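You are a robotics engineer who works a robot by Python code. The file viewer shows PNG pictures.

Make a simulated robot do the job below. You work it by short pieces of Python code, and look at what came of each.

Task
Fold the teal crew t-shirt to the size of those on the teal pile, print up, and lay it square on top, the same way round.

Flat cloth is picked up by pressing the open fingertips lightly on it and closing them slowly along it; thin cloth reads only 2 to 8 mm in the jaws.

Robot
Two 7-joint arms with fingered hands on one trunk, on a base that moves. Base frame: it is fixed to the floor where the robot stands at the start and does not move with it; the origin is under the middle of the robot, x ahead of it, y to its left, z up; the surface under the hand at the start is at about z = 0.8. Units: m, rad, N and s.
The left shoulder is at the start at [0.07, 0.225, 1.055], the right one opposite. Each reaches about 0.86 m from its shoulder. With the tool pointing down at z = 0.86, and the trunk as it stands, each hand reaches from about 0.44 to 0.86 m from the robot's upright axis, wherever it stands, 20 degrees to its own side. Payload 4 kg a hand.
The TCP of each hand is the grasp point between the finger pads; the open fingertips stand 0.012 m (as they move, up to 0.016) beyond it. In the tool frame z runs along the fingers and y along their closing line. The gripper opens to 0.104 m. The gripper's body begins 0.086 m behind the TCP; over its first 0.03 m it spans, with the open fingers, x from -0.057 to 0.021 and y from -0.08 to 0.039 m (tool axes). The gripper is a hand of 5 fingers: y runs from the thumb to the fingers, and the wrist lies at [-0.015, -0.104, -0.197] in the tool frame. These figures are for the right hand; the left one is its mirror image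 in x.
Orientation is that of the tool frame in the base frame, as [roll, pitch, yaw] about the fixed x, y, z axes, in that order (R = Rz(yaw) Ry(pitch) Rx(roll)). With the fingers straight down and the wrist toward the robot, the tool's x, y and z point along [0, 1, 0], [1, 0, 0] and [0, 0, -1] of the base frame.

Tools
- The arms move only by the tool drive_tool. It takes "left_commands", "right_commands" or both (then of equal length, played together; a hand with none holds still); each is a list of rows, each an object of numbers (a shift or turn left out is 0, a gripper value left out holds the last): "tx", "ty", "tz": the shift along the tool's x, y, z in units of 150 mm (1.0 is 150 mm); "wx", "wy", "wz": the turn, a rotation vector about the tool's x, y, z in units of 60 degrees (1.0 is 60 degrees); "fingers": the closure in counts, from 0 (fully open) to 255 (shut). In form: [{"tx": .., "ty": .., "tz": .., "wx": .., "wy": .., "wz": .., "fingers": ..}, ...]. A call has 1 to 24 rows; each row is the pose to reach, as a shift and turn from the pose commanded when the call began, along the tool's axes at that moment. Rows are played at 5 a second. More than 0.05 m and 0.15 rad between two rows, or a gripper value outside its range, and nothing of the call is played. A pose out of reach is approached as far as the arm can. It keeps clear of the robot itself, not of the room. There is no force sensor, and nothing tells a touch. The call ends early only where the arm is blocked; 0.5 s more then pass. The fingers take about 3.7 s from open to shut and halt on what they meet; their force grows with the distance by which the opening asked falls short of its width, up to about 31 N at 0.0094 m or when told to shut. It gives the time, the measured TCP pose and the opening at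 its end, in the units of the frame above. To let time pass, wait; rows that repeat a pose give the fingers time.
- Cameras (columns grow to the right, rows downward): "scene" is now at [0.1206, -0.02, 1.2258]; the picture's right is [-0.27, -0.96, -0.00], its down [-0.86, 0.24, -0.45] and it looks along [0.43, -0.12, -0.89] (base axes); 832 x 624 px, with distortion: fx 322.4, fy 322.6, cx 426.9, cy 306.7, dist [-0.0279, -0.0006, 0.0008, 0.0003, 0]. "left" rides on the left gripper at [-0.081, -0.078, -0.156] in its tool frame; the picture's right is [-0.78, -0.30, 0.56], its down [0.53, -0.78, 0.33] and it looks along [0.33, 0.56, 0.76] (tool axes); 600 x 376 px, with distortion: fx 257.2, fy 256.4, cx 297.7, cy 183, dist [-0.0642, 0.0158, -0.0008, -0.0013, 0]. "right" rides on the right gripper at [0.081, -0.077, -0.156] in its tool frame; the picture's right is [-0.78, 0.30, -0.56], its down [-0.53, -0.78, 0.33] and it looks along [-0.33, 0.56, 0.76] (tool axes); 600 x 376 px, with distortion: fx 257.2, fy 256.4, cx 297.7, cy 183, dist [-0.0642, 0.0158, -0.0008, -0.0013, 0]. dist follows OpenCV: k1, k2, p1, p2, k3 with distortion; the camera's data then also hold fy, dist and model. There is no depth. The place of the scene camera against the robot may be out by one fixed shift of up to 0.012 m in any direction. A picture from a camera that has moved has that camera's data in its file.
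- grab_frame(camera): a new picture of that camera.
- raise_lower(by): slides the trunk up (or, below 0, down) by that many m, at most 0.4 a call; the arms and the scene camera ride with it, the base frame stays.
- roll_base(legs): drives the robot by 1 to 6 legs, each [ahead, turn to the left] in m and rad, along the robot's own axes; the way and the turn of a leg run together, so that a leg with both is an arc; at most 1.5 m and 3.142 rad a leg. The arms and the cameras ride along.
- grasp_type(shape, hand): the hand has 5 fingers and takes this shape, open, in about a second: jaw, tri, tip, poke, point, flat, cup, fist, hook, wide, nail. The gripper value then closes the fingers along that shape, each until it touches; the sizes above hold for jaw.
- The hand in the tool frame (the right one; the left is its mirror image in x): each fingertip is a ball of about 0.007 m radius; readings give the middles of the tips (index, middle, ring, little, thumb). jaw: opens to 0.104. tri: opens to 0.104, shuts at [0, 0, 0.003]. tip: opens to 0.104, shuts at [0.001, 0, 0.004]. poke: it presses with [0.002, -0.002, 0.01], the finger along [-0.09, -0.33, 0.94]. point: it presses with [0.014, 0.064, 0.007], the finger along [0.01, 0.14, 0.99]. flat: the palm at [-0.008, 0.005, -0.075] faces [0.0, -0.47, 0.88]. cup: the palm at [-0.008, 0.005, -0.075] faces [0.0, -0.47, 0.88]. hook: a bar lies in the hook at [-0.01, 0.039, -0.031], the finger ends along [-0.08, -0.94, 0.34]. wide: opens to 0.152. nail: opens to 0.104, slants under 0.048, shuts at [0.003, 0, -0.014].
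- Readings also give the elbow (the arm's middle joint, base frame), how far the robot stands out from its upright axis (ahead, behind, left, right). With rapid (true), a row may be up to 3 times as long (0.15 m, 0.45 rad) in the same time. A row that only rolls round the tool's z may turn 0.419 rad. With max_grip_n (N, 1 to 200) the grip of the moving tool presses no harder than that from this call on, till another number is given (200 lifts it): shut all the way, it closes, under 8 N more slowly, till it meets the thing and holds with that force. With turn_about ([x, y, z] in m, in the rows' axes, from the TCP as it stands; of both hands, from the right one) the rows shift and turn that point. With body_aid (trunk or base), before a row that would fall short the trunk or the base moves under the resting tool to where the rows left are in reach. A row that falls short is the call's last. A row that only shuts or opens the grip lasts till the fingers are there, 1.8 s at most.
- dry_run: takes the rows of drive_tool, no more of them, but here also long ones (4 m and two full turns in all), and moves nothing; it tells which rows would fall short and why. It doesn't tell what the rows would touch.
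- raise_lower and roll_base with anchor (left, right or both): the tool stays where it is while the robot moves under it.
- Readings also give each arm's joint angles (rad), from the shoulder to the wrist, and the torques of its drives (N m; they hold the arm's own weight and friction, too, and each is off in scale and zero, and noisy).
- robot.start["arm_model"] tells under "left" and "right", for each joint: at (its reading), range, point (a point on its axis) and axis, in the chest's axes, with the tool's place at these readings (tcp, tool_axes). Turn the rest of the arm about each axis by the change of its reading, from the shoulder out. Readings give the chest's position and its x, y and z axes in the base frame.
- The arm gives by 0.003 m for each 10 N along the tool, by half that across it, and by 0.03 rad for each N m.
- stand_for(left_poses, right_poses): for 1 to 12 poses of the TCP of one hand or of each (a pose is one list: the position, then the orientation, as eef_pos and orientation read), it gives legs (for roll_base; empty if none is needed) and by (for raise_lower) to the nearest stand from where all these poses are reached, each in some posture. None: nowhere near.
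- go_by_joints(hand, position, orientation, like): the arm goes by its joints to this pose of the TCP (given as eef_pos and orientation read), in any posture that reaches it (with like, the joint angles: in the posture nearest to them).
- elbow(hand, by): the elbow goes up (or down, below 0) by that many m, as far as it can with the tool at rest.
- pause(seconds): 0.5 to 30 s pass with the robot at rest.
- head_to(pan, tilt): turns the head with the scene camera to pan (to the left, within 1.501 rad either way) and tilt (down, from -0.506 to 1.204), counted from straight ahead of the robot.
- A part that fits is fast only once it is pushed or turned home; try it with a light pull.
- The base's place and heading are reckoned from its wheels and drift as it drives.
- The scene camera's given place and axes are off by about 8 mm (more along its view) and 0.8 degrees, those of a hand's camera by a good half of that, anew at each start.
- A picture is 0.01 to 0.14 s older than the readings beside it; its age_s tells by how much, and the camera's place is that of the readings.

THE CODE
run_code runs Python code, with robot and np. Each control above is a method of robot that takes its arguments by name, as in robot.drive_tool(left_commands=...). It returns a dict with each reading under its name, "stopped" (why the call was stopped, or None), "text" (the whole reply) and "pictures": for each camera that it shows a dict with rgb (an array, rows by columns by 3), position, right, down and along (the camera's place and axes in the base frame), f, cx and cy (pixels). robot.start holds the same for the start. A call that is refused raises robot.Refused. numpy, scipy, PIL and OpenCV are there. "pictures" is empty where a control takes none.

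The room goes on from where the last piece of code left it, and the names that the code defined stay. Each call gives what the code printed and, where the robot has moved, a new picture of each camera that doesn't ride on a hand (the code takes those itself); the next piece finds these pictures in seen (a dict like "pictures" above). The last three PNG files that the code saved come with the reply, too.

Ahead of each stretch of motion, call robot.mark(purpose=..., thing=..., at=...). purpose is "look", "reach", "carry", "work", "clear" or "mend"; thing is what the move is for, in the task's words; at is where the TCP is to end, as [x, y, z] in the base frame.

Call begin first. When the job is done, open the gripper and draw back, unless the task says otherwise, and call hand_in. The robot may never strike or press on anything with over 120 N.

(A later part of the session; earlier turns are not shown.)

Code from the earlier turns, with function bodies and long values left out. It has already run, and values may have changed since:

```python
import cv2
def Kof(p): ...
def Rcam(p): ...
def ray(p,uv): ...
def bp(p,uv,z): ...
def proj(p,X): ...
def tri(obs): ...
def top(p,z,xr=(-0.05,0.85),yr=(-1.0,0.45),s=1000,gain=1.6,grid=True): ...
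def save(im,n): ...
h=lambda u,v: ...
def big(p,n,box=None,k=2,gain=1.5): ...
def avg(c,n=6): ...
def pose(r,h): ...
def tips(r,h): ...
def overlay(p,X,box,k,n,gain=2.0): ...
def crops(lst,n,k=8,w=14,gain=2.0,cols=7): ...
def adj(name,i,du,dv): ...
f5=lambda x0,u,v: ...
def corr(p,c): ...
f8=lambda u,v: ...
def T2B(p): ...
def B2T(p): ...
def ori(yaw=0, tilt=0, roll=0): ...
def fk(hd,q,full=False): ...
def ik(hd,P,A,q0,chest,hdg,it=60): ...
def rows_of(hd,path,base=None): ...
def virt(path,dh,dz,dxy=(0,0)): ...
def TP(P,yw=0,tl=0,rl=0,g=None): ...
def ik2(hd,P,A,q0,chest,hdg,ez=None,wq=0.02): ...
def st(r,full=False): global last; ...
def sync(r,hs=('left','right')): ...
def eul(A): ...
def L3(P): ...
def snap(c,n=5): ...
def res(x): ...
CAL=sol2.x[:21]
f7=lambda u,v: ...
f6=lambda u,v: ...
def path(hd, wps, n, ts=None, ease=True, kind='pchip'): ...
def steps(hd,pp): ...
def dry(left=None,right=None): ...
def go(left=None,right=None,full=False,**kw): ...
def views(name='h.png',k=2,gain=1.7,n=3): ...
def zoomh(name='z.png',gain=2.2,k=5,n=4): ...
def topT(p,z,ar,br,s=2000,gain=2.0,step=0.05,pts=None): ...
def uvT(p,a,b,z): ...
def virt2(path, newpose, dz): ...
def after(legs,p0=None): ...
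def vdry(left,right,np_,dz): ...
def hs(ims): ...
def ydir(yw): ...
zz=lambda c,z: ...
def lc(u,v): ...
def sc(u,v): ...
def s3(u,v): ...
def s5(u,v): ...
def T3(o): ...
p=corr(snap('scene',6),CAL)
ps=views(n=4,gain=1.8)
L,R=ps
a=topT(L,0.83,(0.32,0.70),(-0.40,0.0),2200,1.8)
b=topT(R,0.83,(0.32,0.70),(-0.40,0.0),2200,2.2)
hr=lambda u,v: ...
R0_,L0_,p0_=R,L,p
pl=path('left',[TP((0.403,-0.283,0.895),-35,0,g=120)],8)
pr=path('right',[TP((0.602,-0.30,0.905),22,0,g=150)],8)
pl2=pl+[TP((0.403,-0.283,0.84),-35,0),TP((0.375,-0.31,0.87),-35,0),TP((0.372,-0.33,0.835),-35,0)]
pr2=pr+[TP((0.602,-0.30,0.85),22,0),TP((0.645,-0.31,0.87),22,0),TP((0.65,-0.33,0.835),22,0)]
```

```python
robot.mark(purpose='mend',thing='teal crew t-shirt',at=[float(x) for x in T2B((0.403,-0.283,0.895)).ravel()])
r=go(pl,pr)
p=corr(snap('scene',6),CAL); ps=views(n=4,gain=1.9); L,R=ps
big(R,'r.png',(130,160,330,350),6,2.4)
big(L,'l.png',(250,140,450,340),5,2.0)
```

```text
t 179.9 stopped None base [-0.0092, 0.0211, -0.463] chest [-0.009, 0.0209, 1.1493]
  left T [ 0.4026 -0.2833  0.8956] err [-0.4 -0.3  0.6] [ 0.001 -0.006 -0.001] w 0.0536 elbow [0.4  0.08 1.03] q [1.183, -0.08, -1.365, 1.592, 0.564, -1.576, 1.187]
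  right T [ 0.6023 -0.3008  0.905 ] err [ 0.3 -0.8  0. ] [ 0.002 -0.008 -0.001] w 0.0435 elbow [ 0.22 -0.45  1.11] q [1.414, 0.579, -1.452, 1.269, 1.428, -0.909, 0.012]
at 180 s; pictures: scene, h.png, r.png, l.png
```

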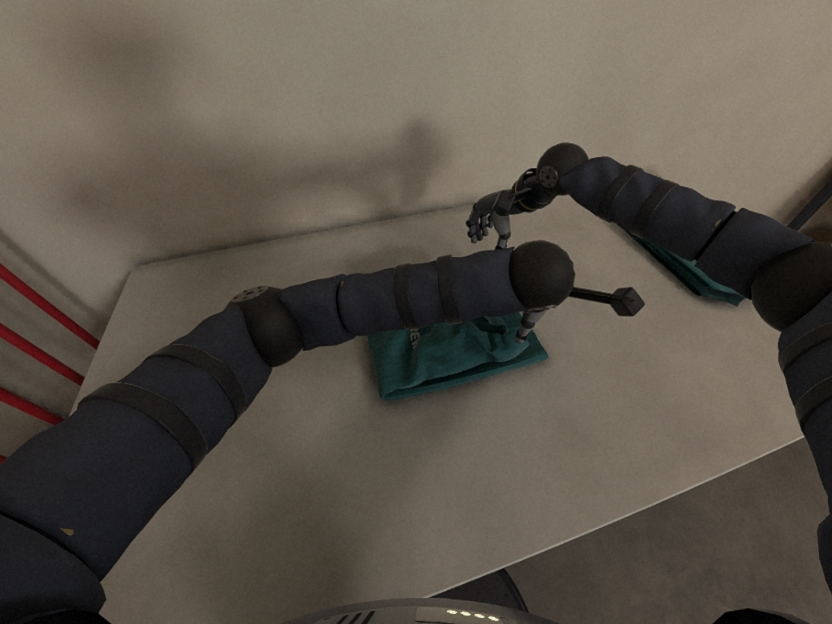

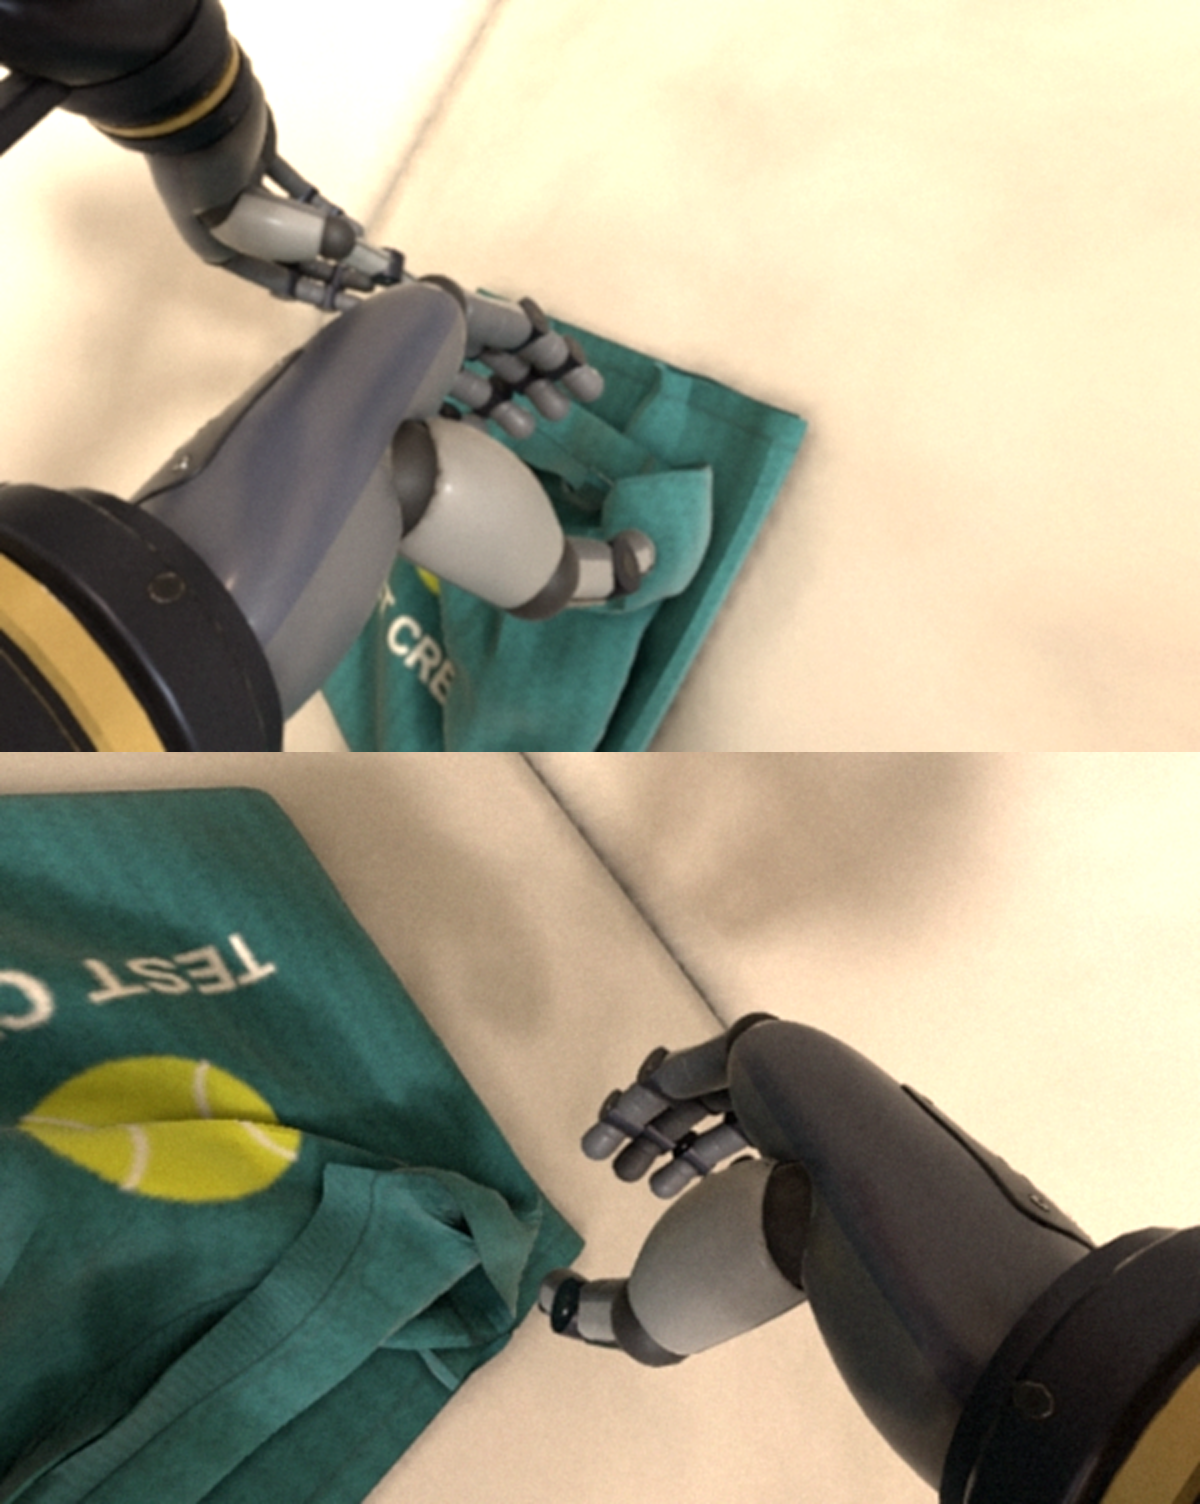

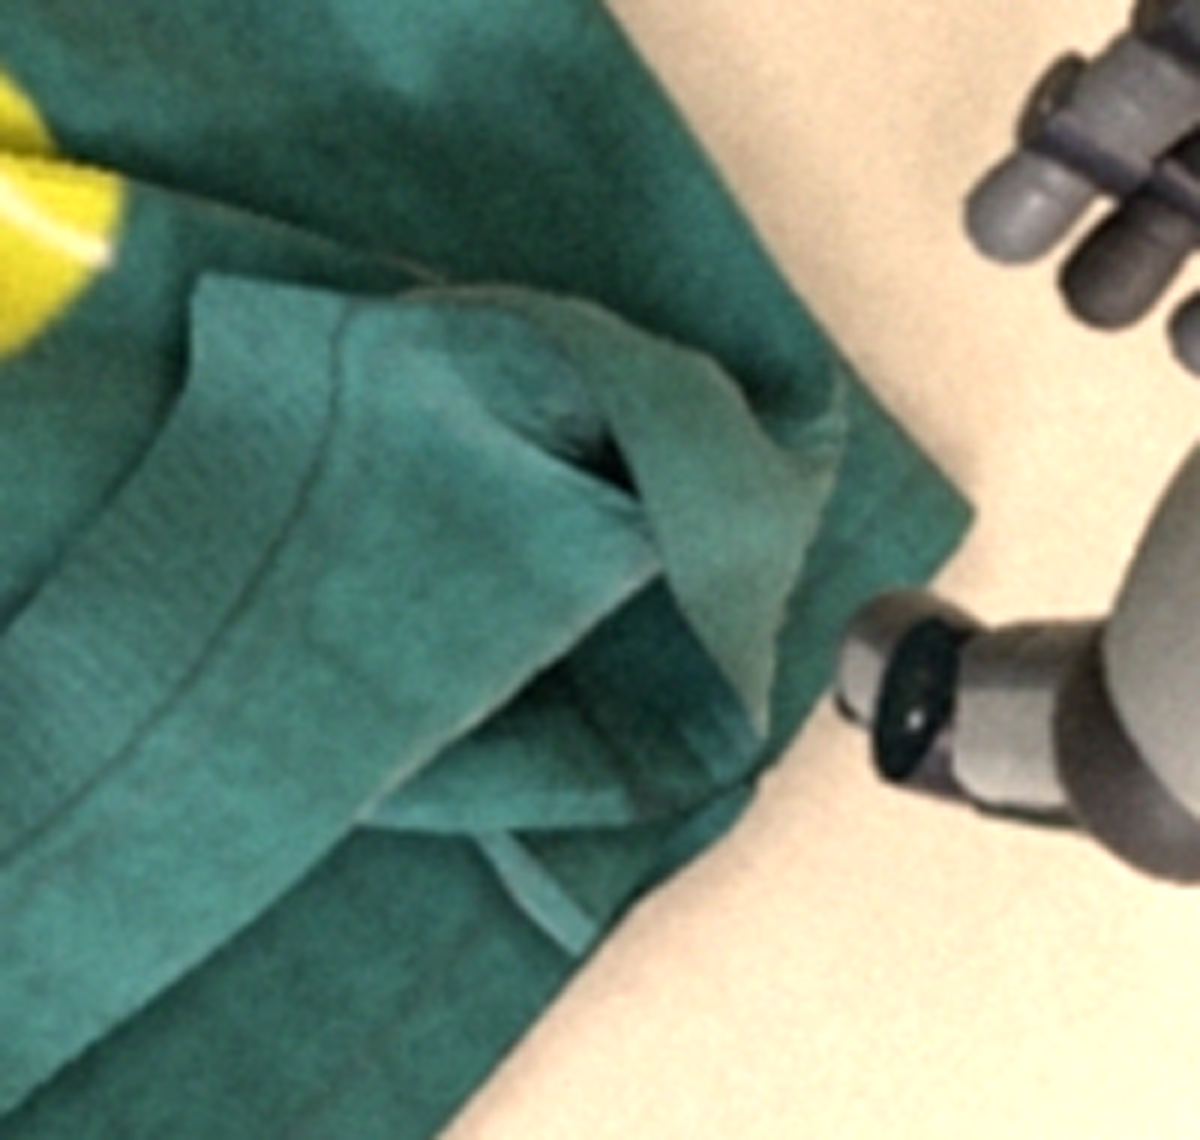

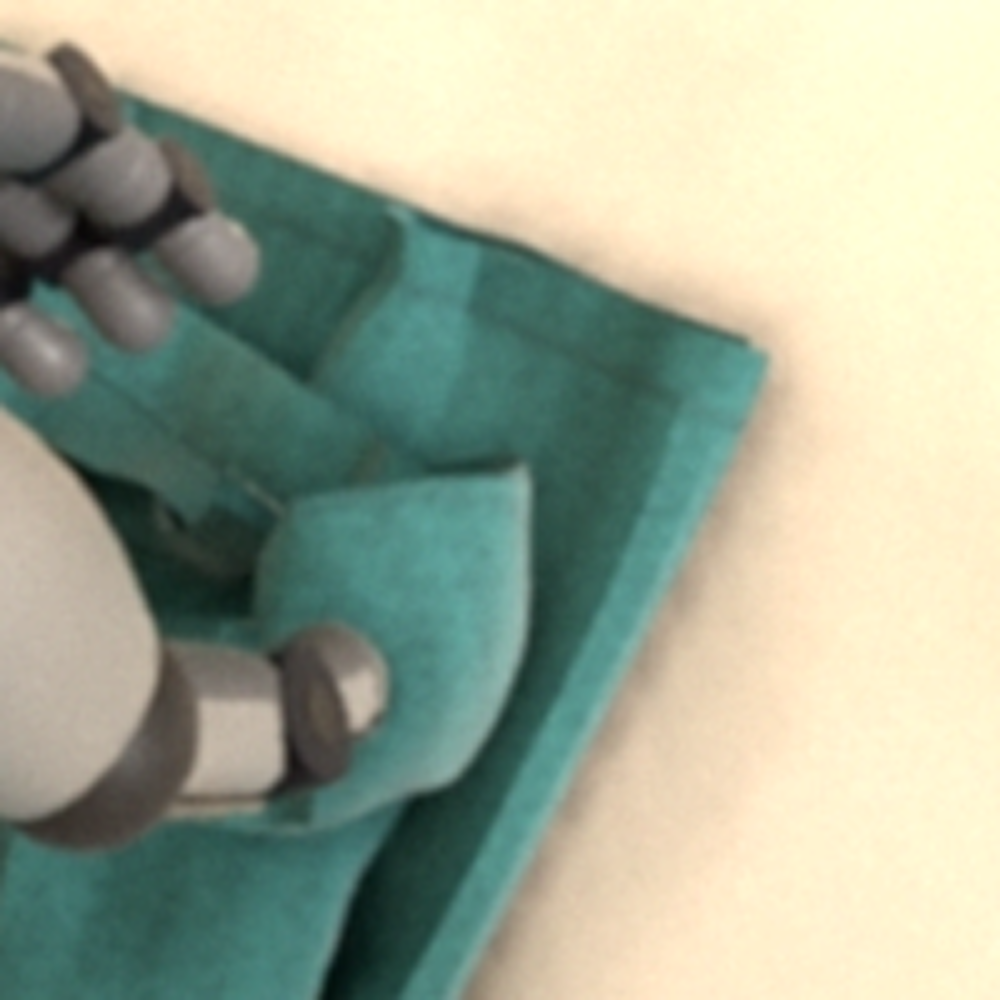

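```python
r6=lambda u,v:(130+(u+.5)/6-.5,160+(v+.5)/6-.5)
for nm,a,b in [('collar tip',(497,278),(205,278)),('collar seam',(600,355),(350,305)),('edge A',(740,555),(610,420)),('edge top',(735,440),(560,325)),('tip',(728,905),(765,735)),('flap seam',(600,925),(635,815)),('hole',(728,628),(637,497)),('hem corner',(1010,840),(975,515)),('flap curl',(480,1030),(580,955))]:
    print(nm,T3(tri([(R0_,r6(*a)),(R,r6(*b))])))
l0=lambda u,v:(250+(u+.5)/5-.5,160+(v+.5)/5-.5); l1=lambda u,v:(250+(u+.5)/5-.5,140+(v+.5)/5-.5)
for nm,a,b in [('corner',(592,170),(527,468)),('sh edge',(445,255),(290,502)),('side',(680,440),(455,778)),('hem corner',(722,52),(768,355))]:
    print(nm,T3(tri([(L0_,l0(*a)),(L,l1(*b))])))
def sweep(pa,pb,ar,br,zs,s=1000,win=11):
    As=np.arange(ar[1],ar[0],-1/s); Bs=np.arange(br[1],br[0],-1/s); B,A=np.meshgrid(Bs,As); sc_=[]
    for z in zs:
        ims=[]
        for q in (pa,pb):
            uv=proj(q,T2B(np.c_[A.ravel(),B.ravel(),np.full(A.size,z)])).astype(np.float32)
            g=cv2.remap(q['rgb'].astype(np.float32).mean(2),uv[:,0].reshape(A.shape),uv[:,1].reshape(A.shape),cv2.INTER_LINEAR)
            g=np.log(g+3); g=cv2.GaussianBlur(g,(0,0),0.9)-cv2.GaussianBlur(g,(0,0),4); ims.append(g)
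        f=lambda x:cv2.GaussianBlur(x,(0,0),win/2.5)
        sc_.append(f(ims[0]*ims[1])/np.sqrt(f(ims[0]**2)*f(ims[1]**2)+1e-10))
    sc_=np.array(sc_); return As,Bs,np.array(zs)[sc_.argmax(0)],sc_.max(0)
def showz(As,Bs,Z,C,z0=0.80,z1=0.88,k=3,th=0.55):
    im=cv2.applyColorMap(np.clip((Z-z0)/(z1-z0)*255,0,255).astype(np.uint8),cv2.COLORMAP_JET)[...,::-1].copy(); im[C<th]=40
    im=cv2.resize(im,None,fx=k,fy=k,interpolation=cv2.INTER_NEAREST)
    for i in range(0,len(As),20):
        for j in range(0,len(Bs),20):
            if C[i,j]>=th: cv2.putText(im,f'{(Z[i,j]-0.8)*1000:.0f}',(j*k-8,i*k+4),0,0.42,(255,255,255),1)
    for i in range(0,len(As),40): cv2.putText(im,f'{As[i]:.2f}',(0,i*k+14),0,0.45,(255,0,255),1)
    for j in range(0,len(Bs),40): cv2.putText(im,f'{Bs[j]:.2f}',(j*k-15,im.shape[0]-5),0,0.45,(255,0,255),1)
    return im
zs=np.arange(0.798,0.885,0.002)
a=showz(*sweep(R0_,R,(0.44,0.68),(-0.36,-0.08),zs)); b=showz(*sweep(L0_,L,(0.32,0.56),(-0.36,-0.12),zs))
save(hs([a,b]),'u.png')
```

```text
collar tip (array([ 0.561, -0.227,  0.845]), [0.0, 0.0])
collar seam (array([ 0.573, -0.242,  0.85 ]), [0.0008, 0.0008])
edge A (array([ 0.593, -0.276,  0.842]), [0.0001, 0.0001])
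edge top (array([ 0.587, -0.26 ,  0.862]), [0.0005, 0.0005])
tip (array([ 0.582, -0.327,  0.838]), [0.0003, 0.0003])
flap seam (array([ 0.564, -0.324,  0.827]), [0.001, 0.001])
hole (array([ 0.587, -0.287,  0.845]), [0.0001, 0.0001])
hem corner (array([ 0.654, -0.341,  0.804]), [0.0007, 0.0007])
flap curl (array([ 0.548, -0.335,  0.817]), [0.0003, 0.0003])
corner (array([ 0.388, -0.3  ,  0.84 ]), [0.0006, 0.0006])
sh edge (array([ 0.41 , -0.277,  0.866]), [0.0006, 0.0006])
side (array([ 0.378, -0.246,  0.829]), [0.0005, 0.0005])
hem corner (array([ 0.368, -0.339,  0.808]), [0.0005, 0.0005])
at 180 s; pictures: u.png
```

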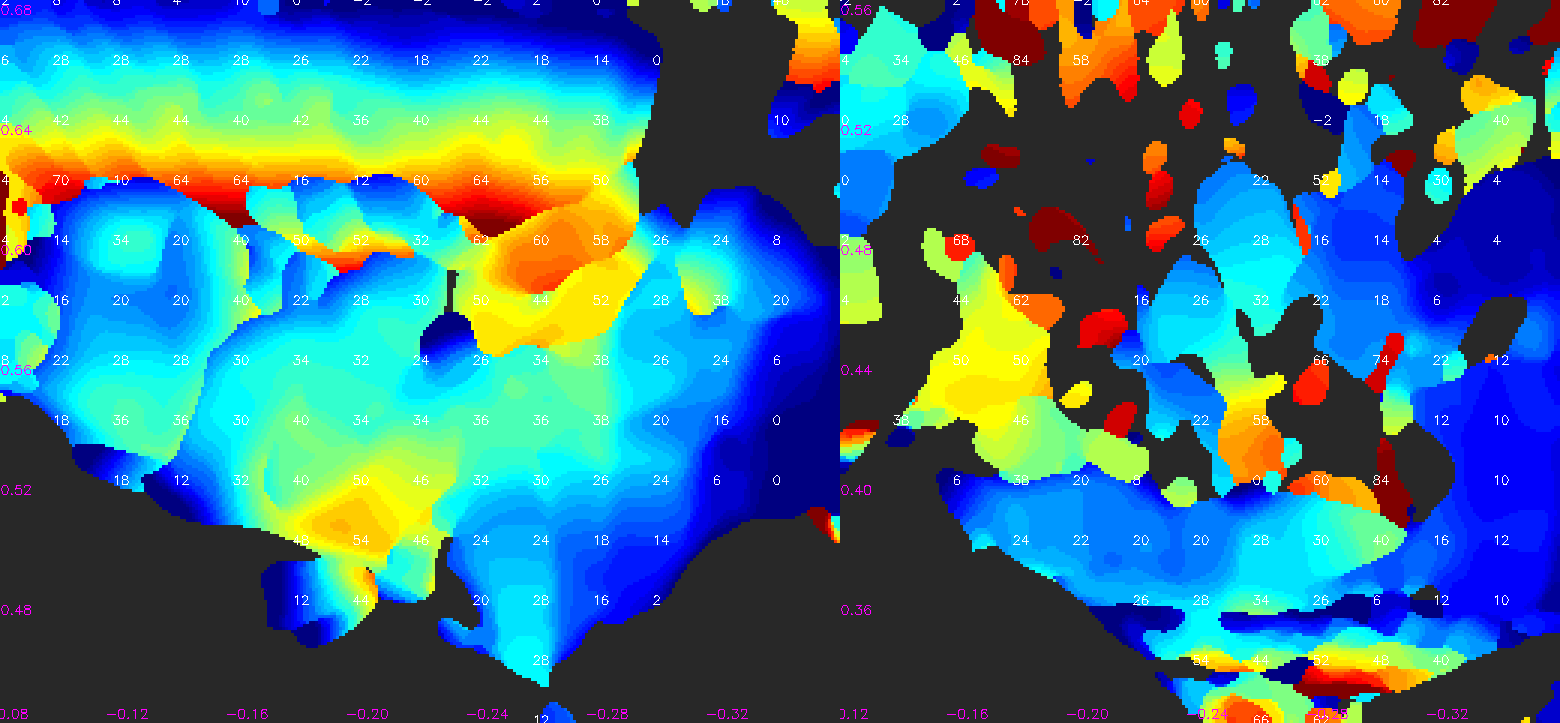

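```python
robot.mark(purpose='reach',thing='teal crew t-shirt',at=[float(x) for x in T2B((0.394,-0.285,0.85)).ravel()])
pl=path('left',[TP((0.395,-0.287,0.875),-35,0,g=140),TP((0.394,-0.285,0.850),-35,0,g=145)],6)
pr=path('right',[TP((0.594,-0.299,0.875),10,0,g=145),TP((0.594,-0.299,0.847),8,0,g=145)],6)
dry(pl,pr)
r=go(pl,pr)
print(B2T(tips(r,'left')).round(3)); print(B2T(tips(r,'right')).round(3))
ps=[corr(snap(c,4),CAL) for c in ('left','right')]; L,R=ps
def hz(name='z.png',gain=2.2,n=4,k=5):
    ps=[corr(snap(c,n),CAL) for c in ('left','right')]
    ims=[cv2.resize(np.clip(q['rgb'][140:340,x0:x0+190]*float(gain),0,255).astype(np.uint8),None,fx=k,fy=k,interpolation=cv2.INTER_CUBIC) for q,x0 in zip(ps,(230,180))]
    save(np.hstack(ims),name); return ps
L,R=hz()
```

```text
every row is in reach
left max step [0.009 0.   ]
right max step [0.014 0.067]
t 181.6 stopped None base [-0.0092, 0.0211, -0.463] chest [-0.0086, 0.0211, 1.15]
  left T [ 0.3944 -0.2851  0.8498] err [ 0.4 -0.1 -0.2] [ 0.    -0.005 -0.003] w 0.0457 elbow [0.4  0.09 1.04] q [1.213, -0.072, -1.534, 1.564, 0.586, -1.454, 1.312]
  right T [ 0.5943 -0.2991  0.847 ] err [ 0.3 -0.1  0. ] [0.003 0.001 0.003] w 0.0445 elbow [ 0.21 -0.45  1.09] q [1.346, 0.581, -1.532, 1.344, 1.141, -0.845, 0.454]
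[[ 0.414 -0.307  0.846]
 [ 0.424 -0.293  0.846]
 [ 0.437 -0.28   0.85 ]
 [ 0.445 -0.269  0.862]
 [ 0.37  -0.267  0.847]]
[[ 0.622 -0.289  0.843]
 [ 0.626 -0.306  0.842]
 [ 0.628 -0.322  0.847]
 [ 0.632 -0.336  0.86 ]
 [ 0.565 -0.303  0.844]]
at 182 s; pictures: scene, z.png
```

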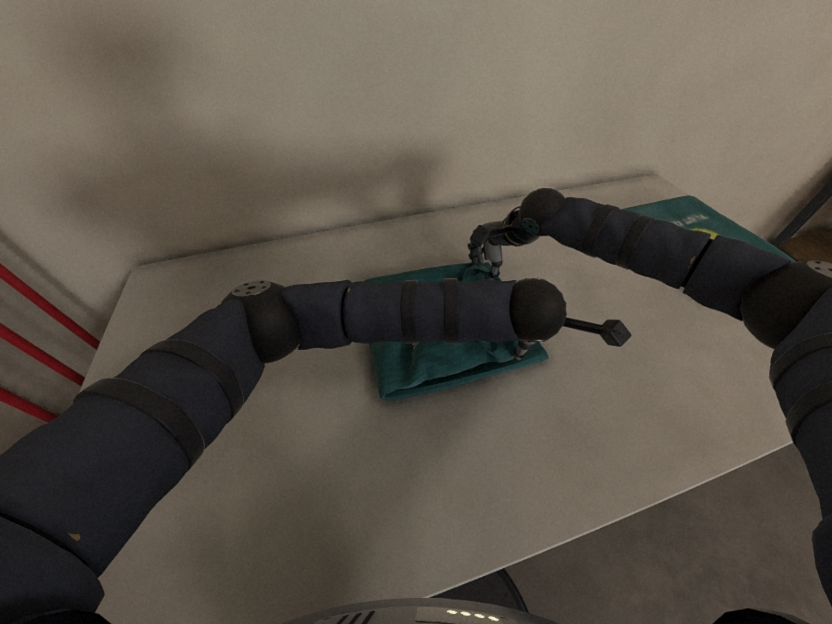

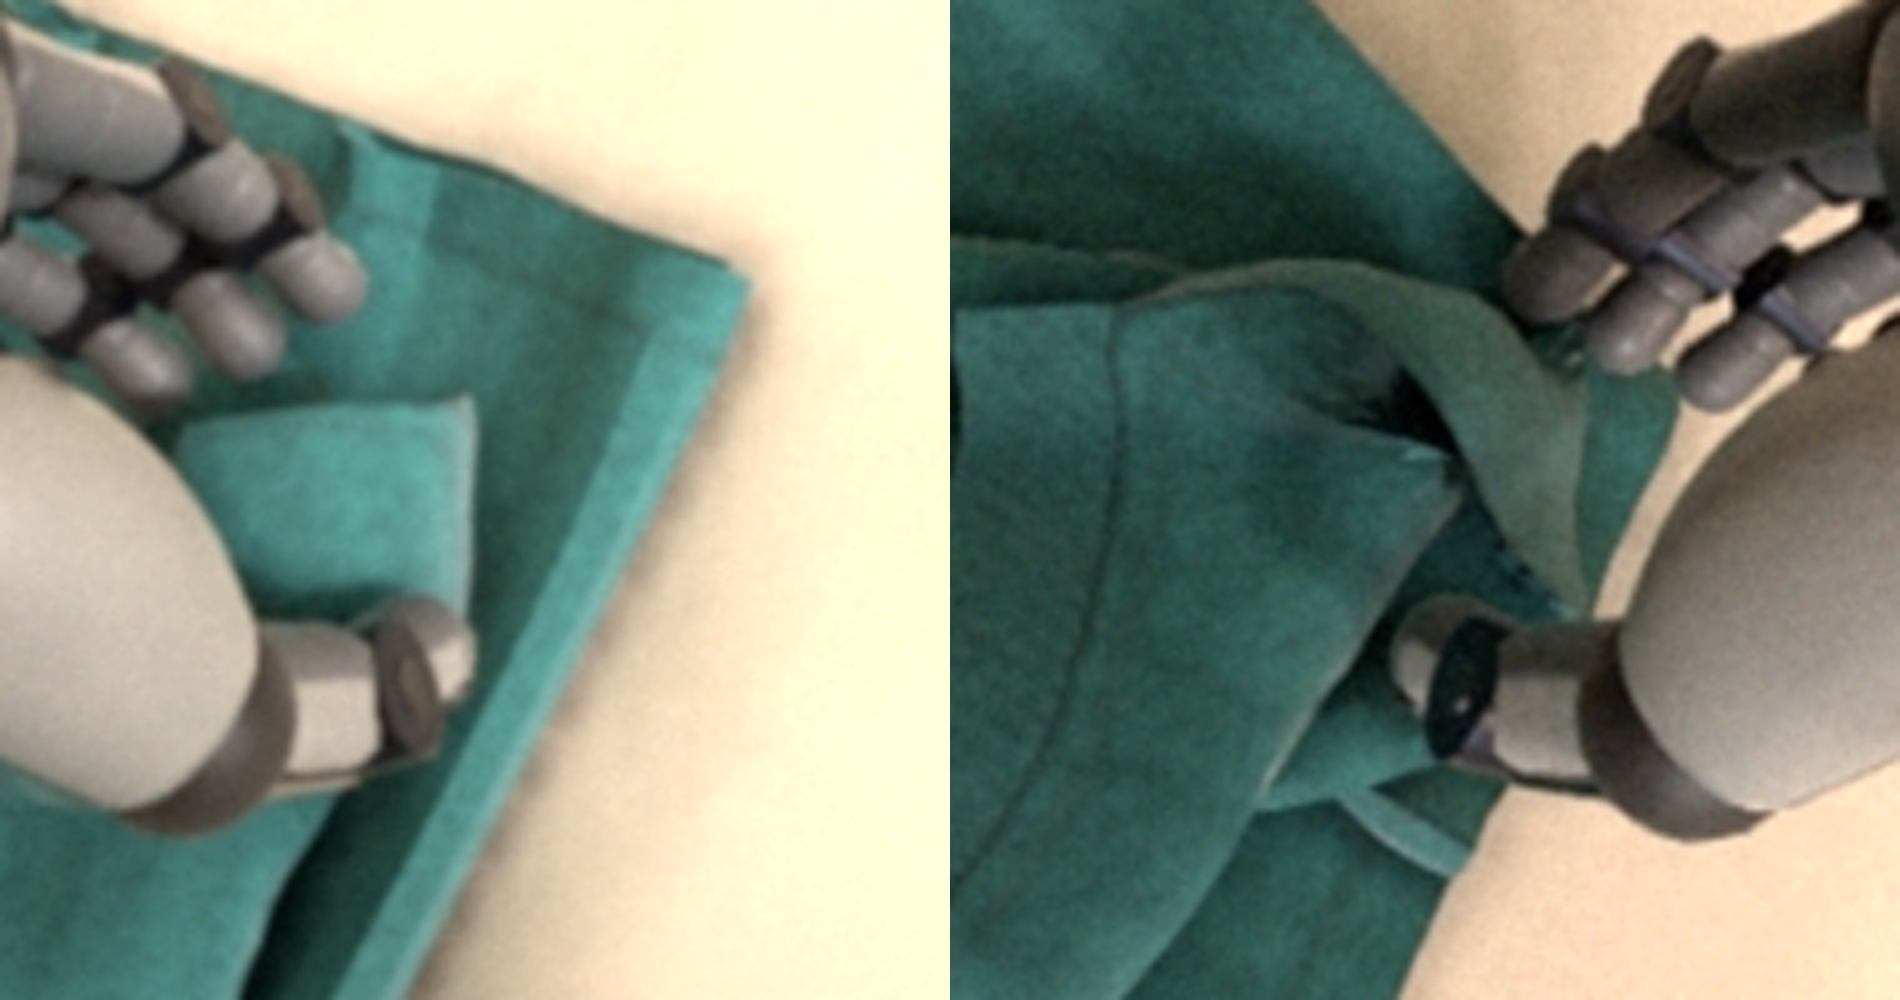

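```python
pl=path('left',[TP((0.394,-0.284,0.849),-35,0,g=215),TP((0.394,-0.284,0.849),-35,0,g=251)],10,ts=[0.6,1.0],ease=False)
pr=path('right',[TP((0.600,-0.298,0.844),8,0,g=215),TP((0.601,-0.298,0.844),8,0,g=251)],10,ts=[0.6,1.0],ease=False)
r=go(pl,pr,full=True)
L,R=hz()
```

```text
t 184.3 stopped None base [-0.0092, 0.0211, -0.463] chest [-0.0087, 0.0211, 1.15]
  left T [ 0.3944 -0.2843  0.849 ] err [ 0.4 -0.3  0. ] [ 0.    -0.005 -0.003] w 0.0049 elbow [0.4  0.09 1.04] q [1.211, -0.068, -1.534, 1.566, 0.585, -1.454, 1.312]
     tips [[-0.0039, 0.0087, 0.0035], [0.0119, 0.0082, 0.0033], [0.0273, 0.0045, 0.0002], [0.0436, 0.0071, -0.0114], [0.0012, 0.0018, -0.0023]] tq [14.08, -4.23, 7.6, 2.94, -0.79, -0.27, -0.05]
  right T [ 0.6006 -0.2985  0.8439] err [-0.4 -0.5 -0.1] [0.003 0.001 0.003] w 0.006 elbow [ 0.22 -0.45  1.08] q [1.34, 0.56, -1.531, 1.307, 1.148, -0.838, 0.436]
     tips [[0.0103, 0.0119, 0.0038], [-0.0111, 0.0087, 0.0026], [-0.0282, 0.0067, 0.0007], [-0.0434, 0.0079, -0.0121], [-0.0001, 0.0043, -0.0033]] tq [19.42, 1.21, 7.08, 0.93, -0.3, 0.74, -0.07]
at 185 s; pictures: scene, z.png
```

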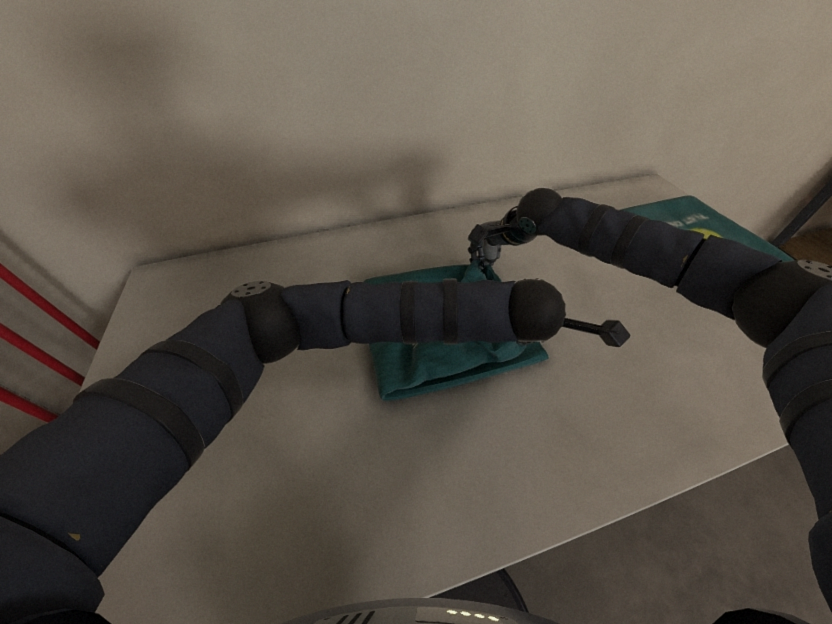

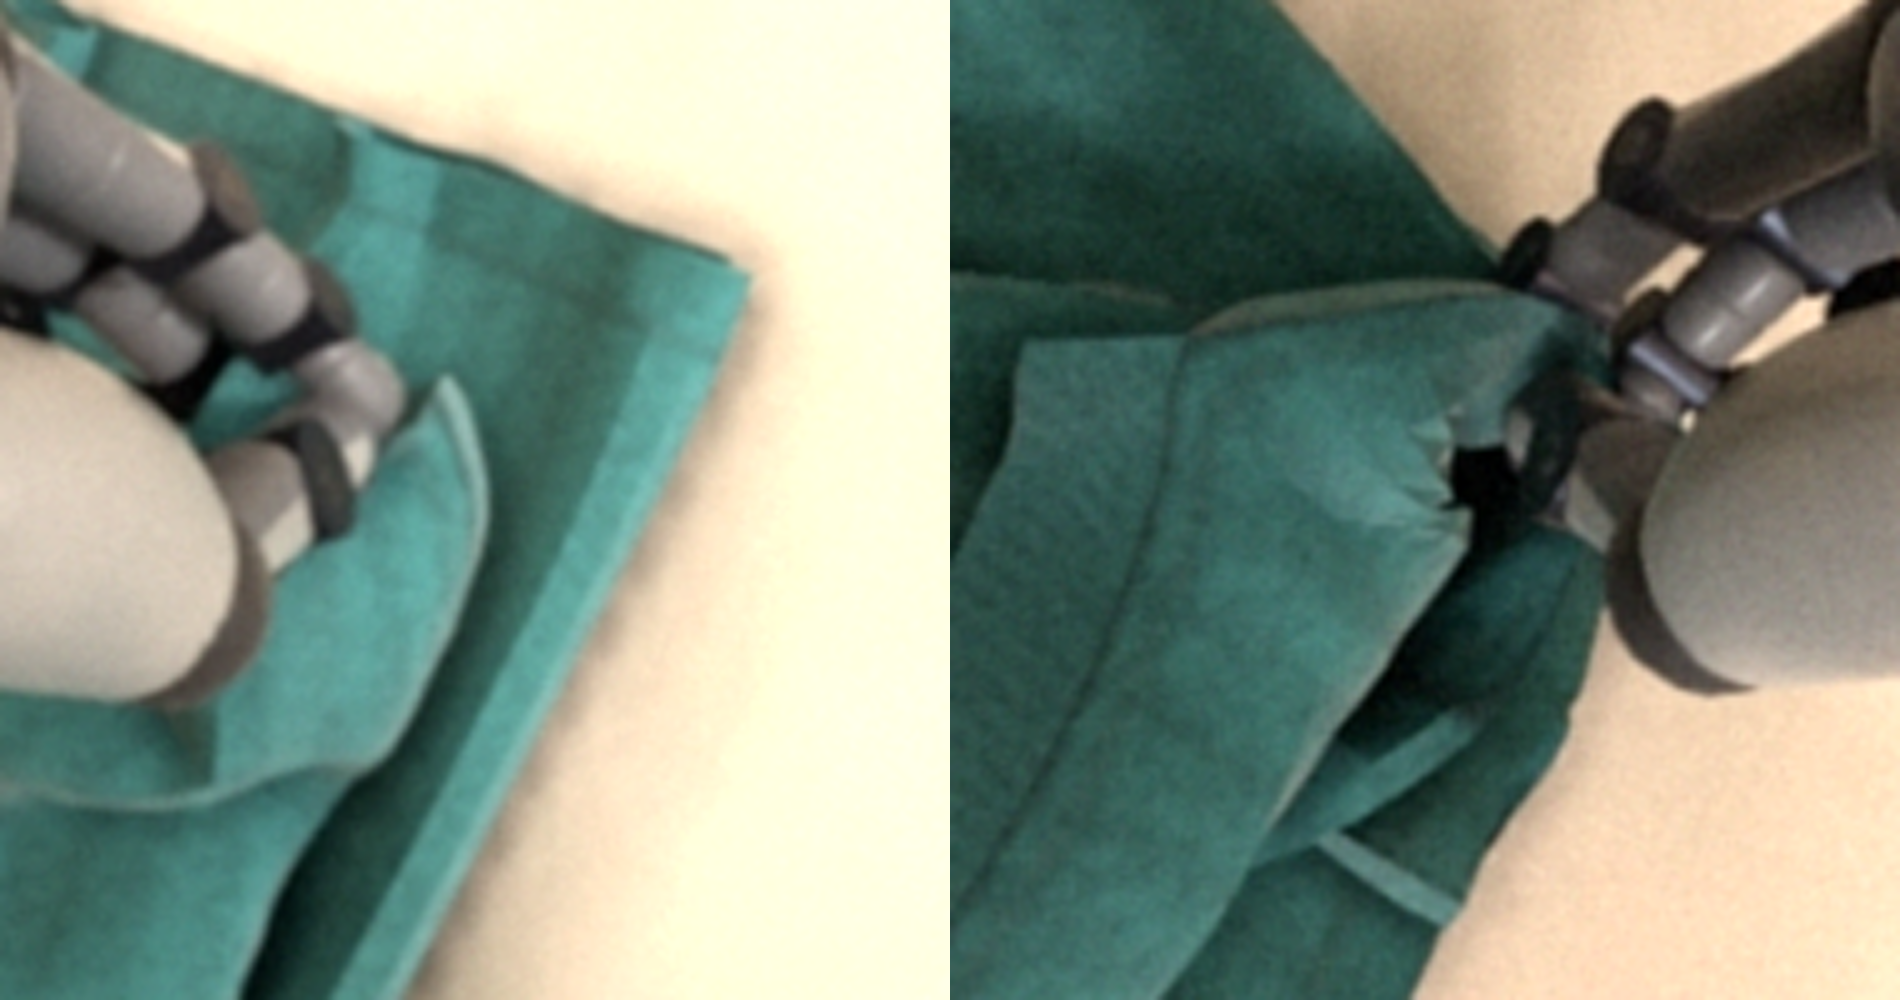

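```python
robot.mark(purpose='mend',thing='teal crew t-shirt',at=[float(x) for x in T2B((0.63,-0.31,0.865)).ravel()])
pl=path('left',[TP((0.390,-0.295,0.870),-35,0,g=252)],5)
pr=path('right',[TP((0.630,-0.312,0.865),8,0,g=252)],5)
r=go(pl,pr,full=True)
L,R=hz()
```

```text
t 186.0 stopped None base [-0.0092, 0.0211, -0.463] chest [-0.0087, 0.0211, 1.15]
  left T [ 0.3902 -0.295   0.8703] err [0.2 0.  0.3] [ 0.    -0.005 -0.003] w 0.0003 elbow [0.4  0.07 1.04] q [1.239, -0.105, -1.501, 1.548, 0.611, -1.487, 1.299]
     tips [[-0.0064, 0.0087, 0.0043], [0.0134, 0.0063, 0.0044], [0.0283, 0.0018, 0.0002], [0.0434, 0.0038, -0.0117], [0.0007, 0.0025, -0.0015]] tq [14.16, -4.46, 7.48, 2.87, -0.83, -0.26, -0.08]
  right T [ 0.6301 -0.3119  0.8652] err [0.1 0.1 0.2] [0.003 0.001 0.003] w 0.0014 elbow [ 0.23 -0.43  1.09] q [1.372, 0.492, -1.491, 1.143, 1.248, -0.859, 0.29]
     tips [[0.009, 0.0116, 0.0053], [-0.0128, 0.0083, 0.0037], [-0.028, 0.0038, 0.0011], [-0.0429, 0.0052, -0.0129], [-0.0003, 0.0046, -0.0015]] tq [20.59, 0.46, 7.02, 0.62, -0.12, 0.93, -0.07]
at 186 s; pictures: scene, z.png
```

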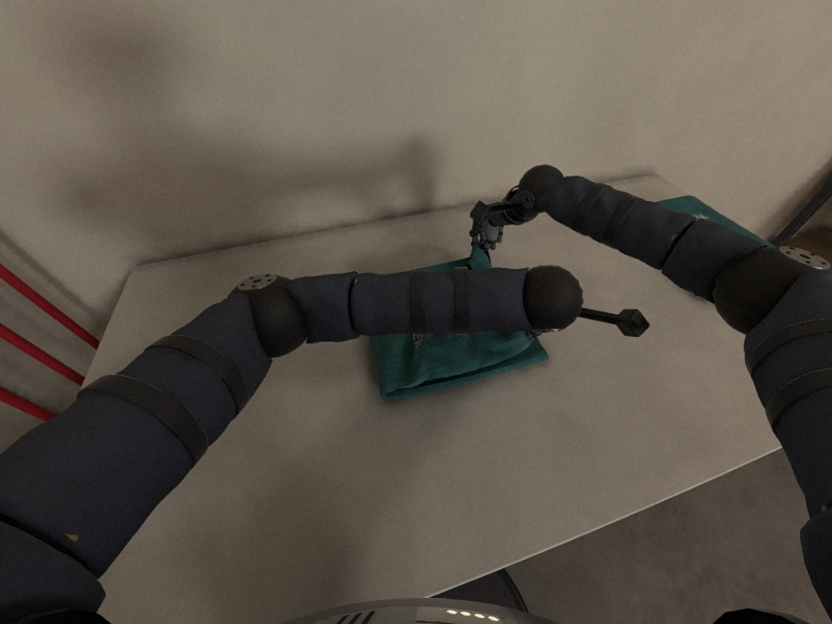

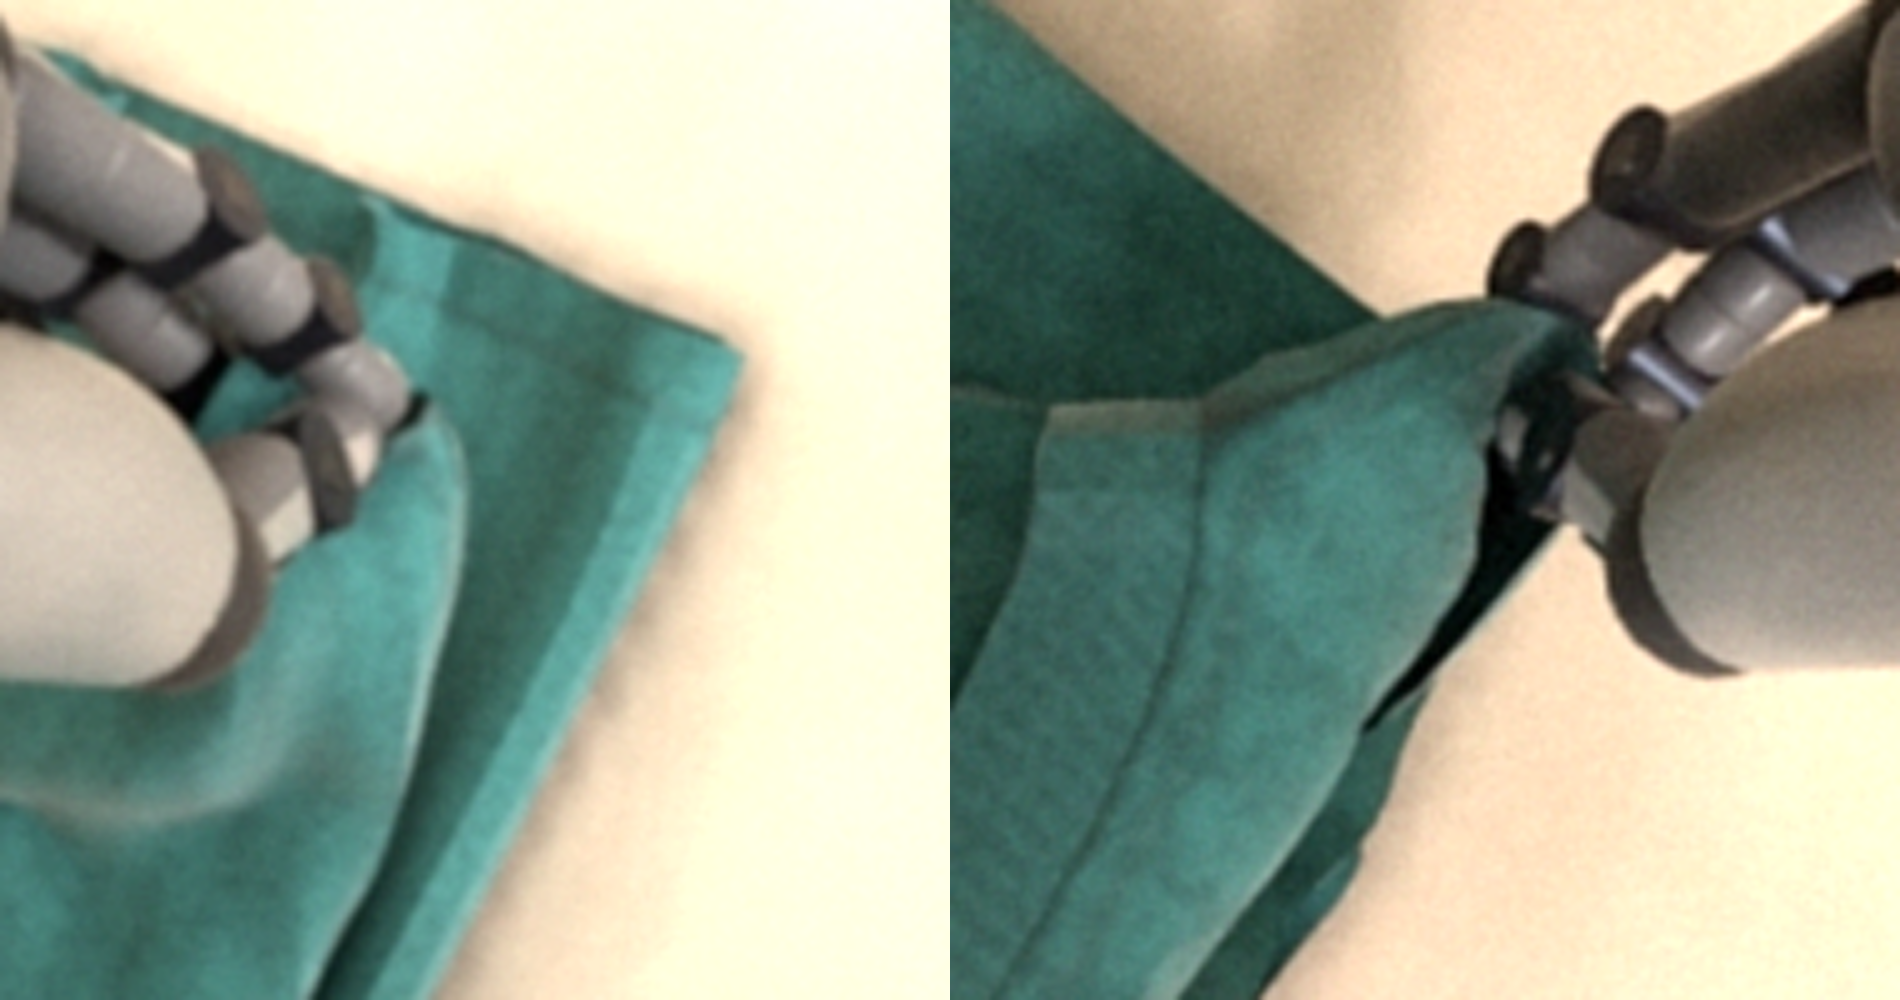

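```python
pl=path('left',[TP((0.384,-0.322,0.875),-35,0,g=252)],6)
pr=path('right',[TP((0.652,-0.326,0.875),8,0,g=252)],6)
r=go(pl,pr,full=True)
p=corr(snap('scene',6),CAL); L,R=views(n=4,gain=2.0)
big(p,'s.png',(340,210,600,420),5,2.2)
```

```text
t 188.1 stopped None base [-0.0092, 0.0211, -0.463] chest [-0.0086, 0.0212, 1.15]
  left T [ 0.3841 -0.3219  0.8751] err [0.1 0.1 0.1] [ 0.001 -0.006 -0.003] w 0.0003 elbow [0.39 0.05 1.05] q [1.246, -0.192, -1.491, 1.443, 0.611, -1.478, 1.279]
     tips [[-0.0064, 0.0087, 0.0043], [0.0134, 0.0063, 0.0044], [0.0283, 0.0018, 0.0002], [0.0434, 0.0038, -0.0117], [0.0007, 0.0025, -0.0015]] tq [14.22, -4.9, 6.97, 2.83, -0.66, -0.15, -0.02]
  right T [ 0.6521 -0.326   0.8747] err [ 0.1 -0.  -0.3] [0.003 0.001 0.003] w 0.0014 elbow [ 0.25 -0.42  1.1 ] q [1.384, 0.429, -1.454, 0.984, 1.319, -0.869, 0.155]
     tips [[0.0073, 0.0115, 0.0054], [-0.0128, 0.0083, 0.0037], [-0.028, 0.0038, 0.0011], [-0.0429, 0.0052, -0.0129], [-0.0007, 0.0047, -0.0028]] tq [21.59, 0.45, 6.19, 0.65, -0.25, 1.03, -0.04]
at 188 s; pictures: scene, h.png, s.png
```

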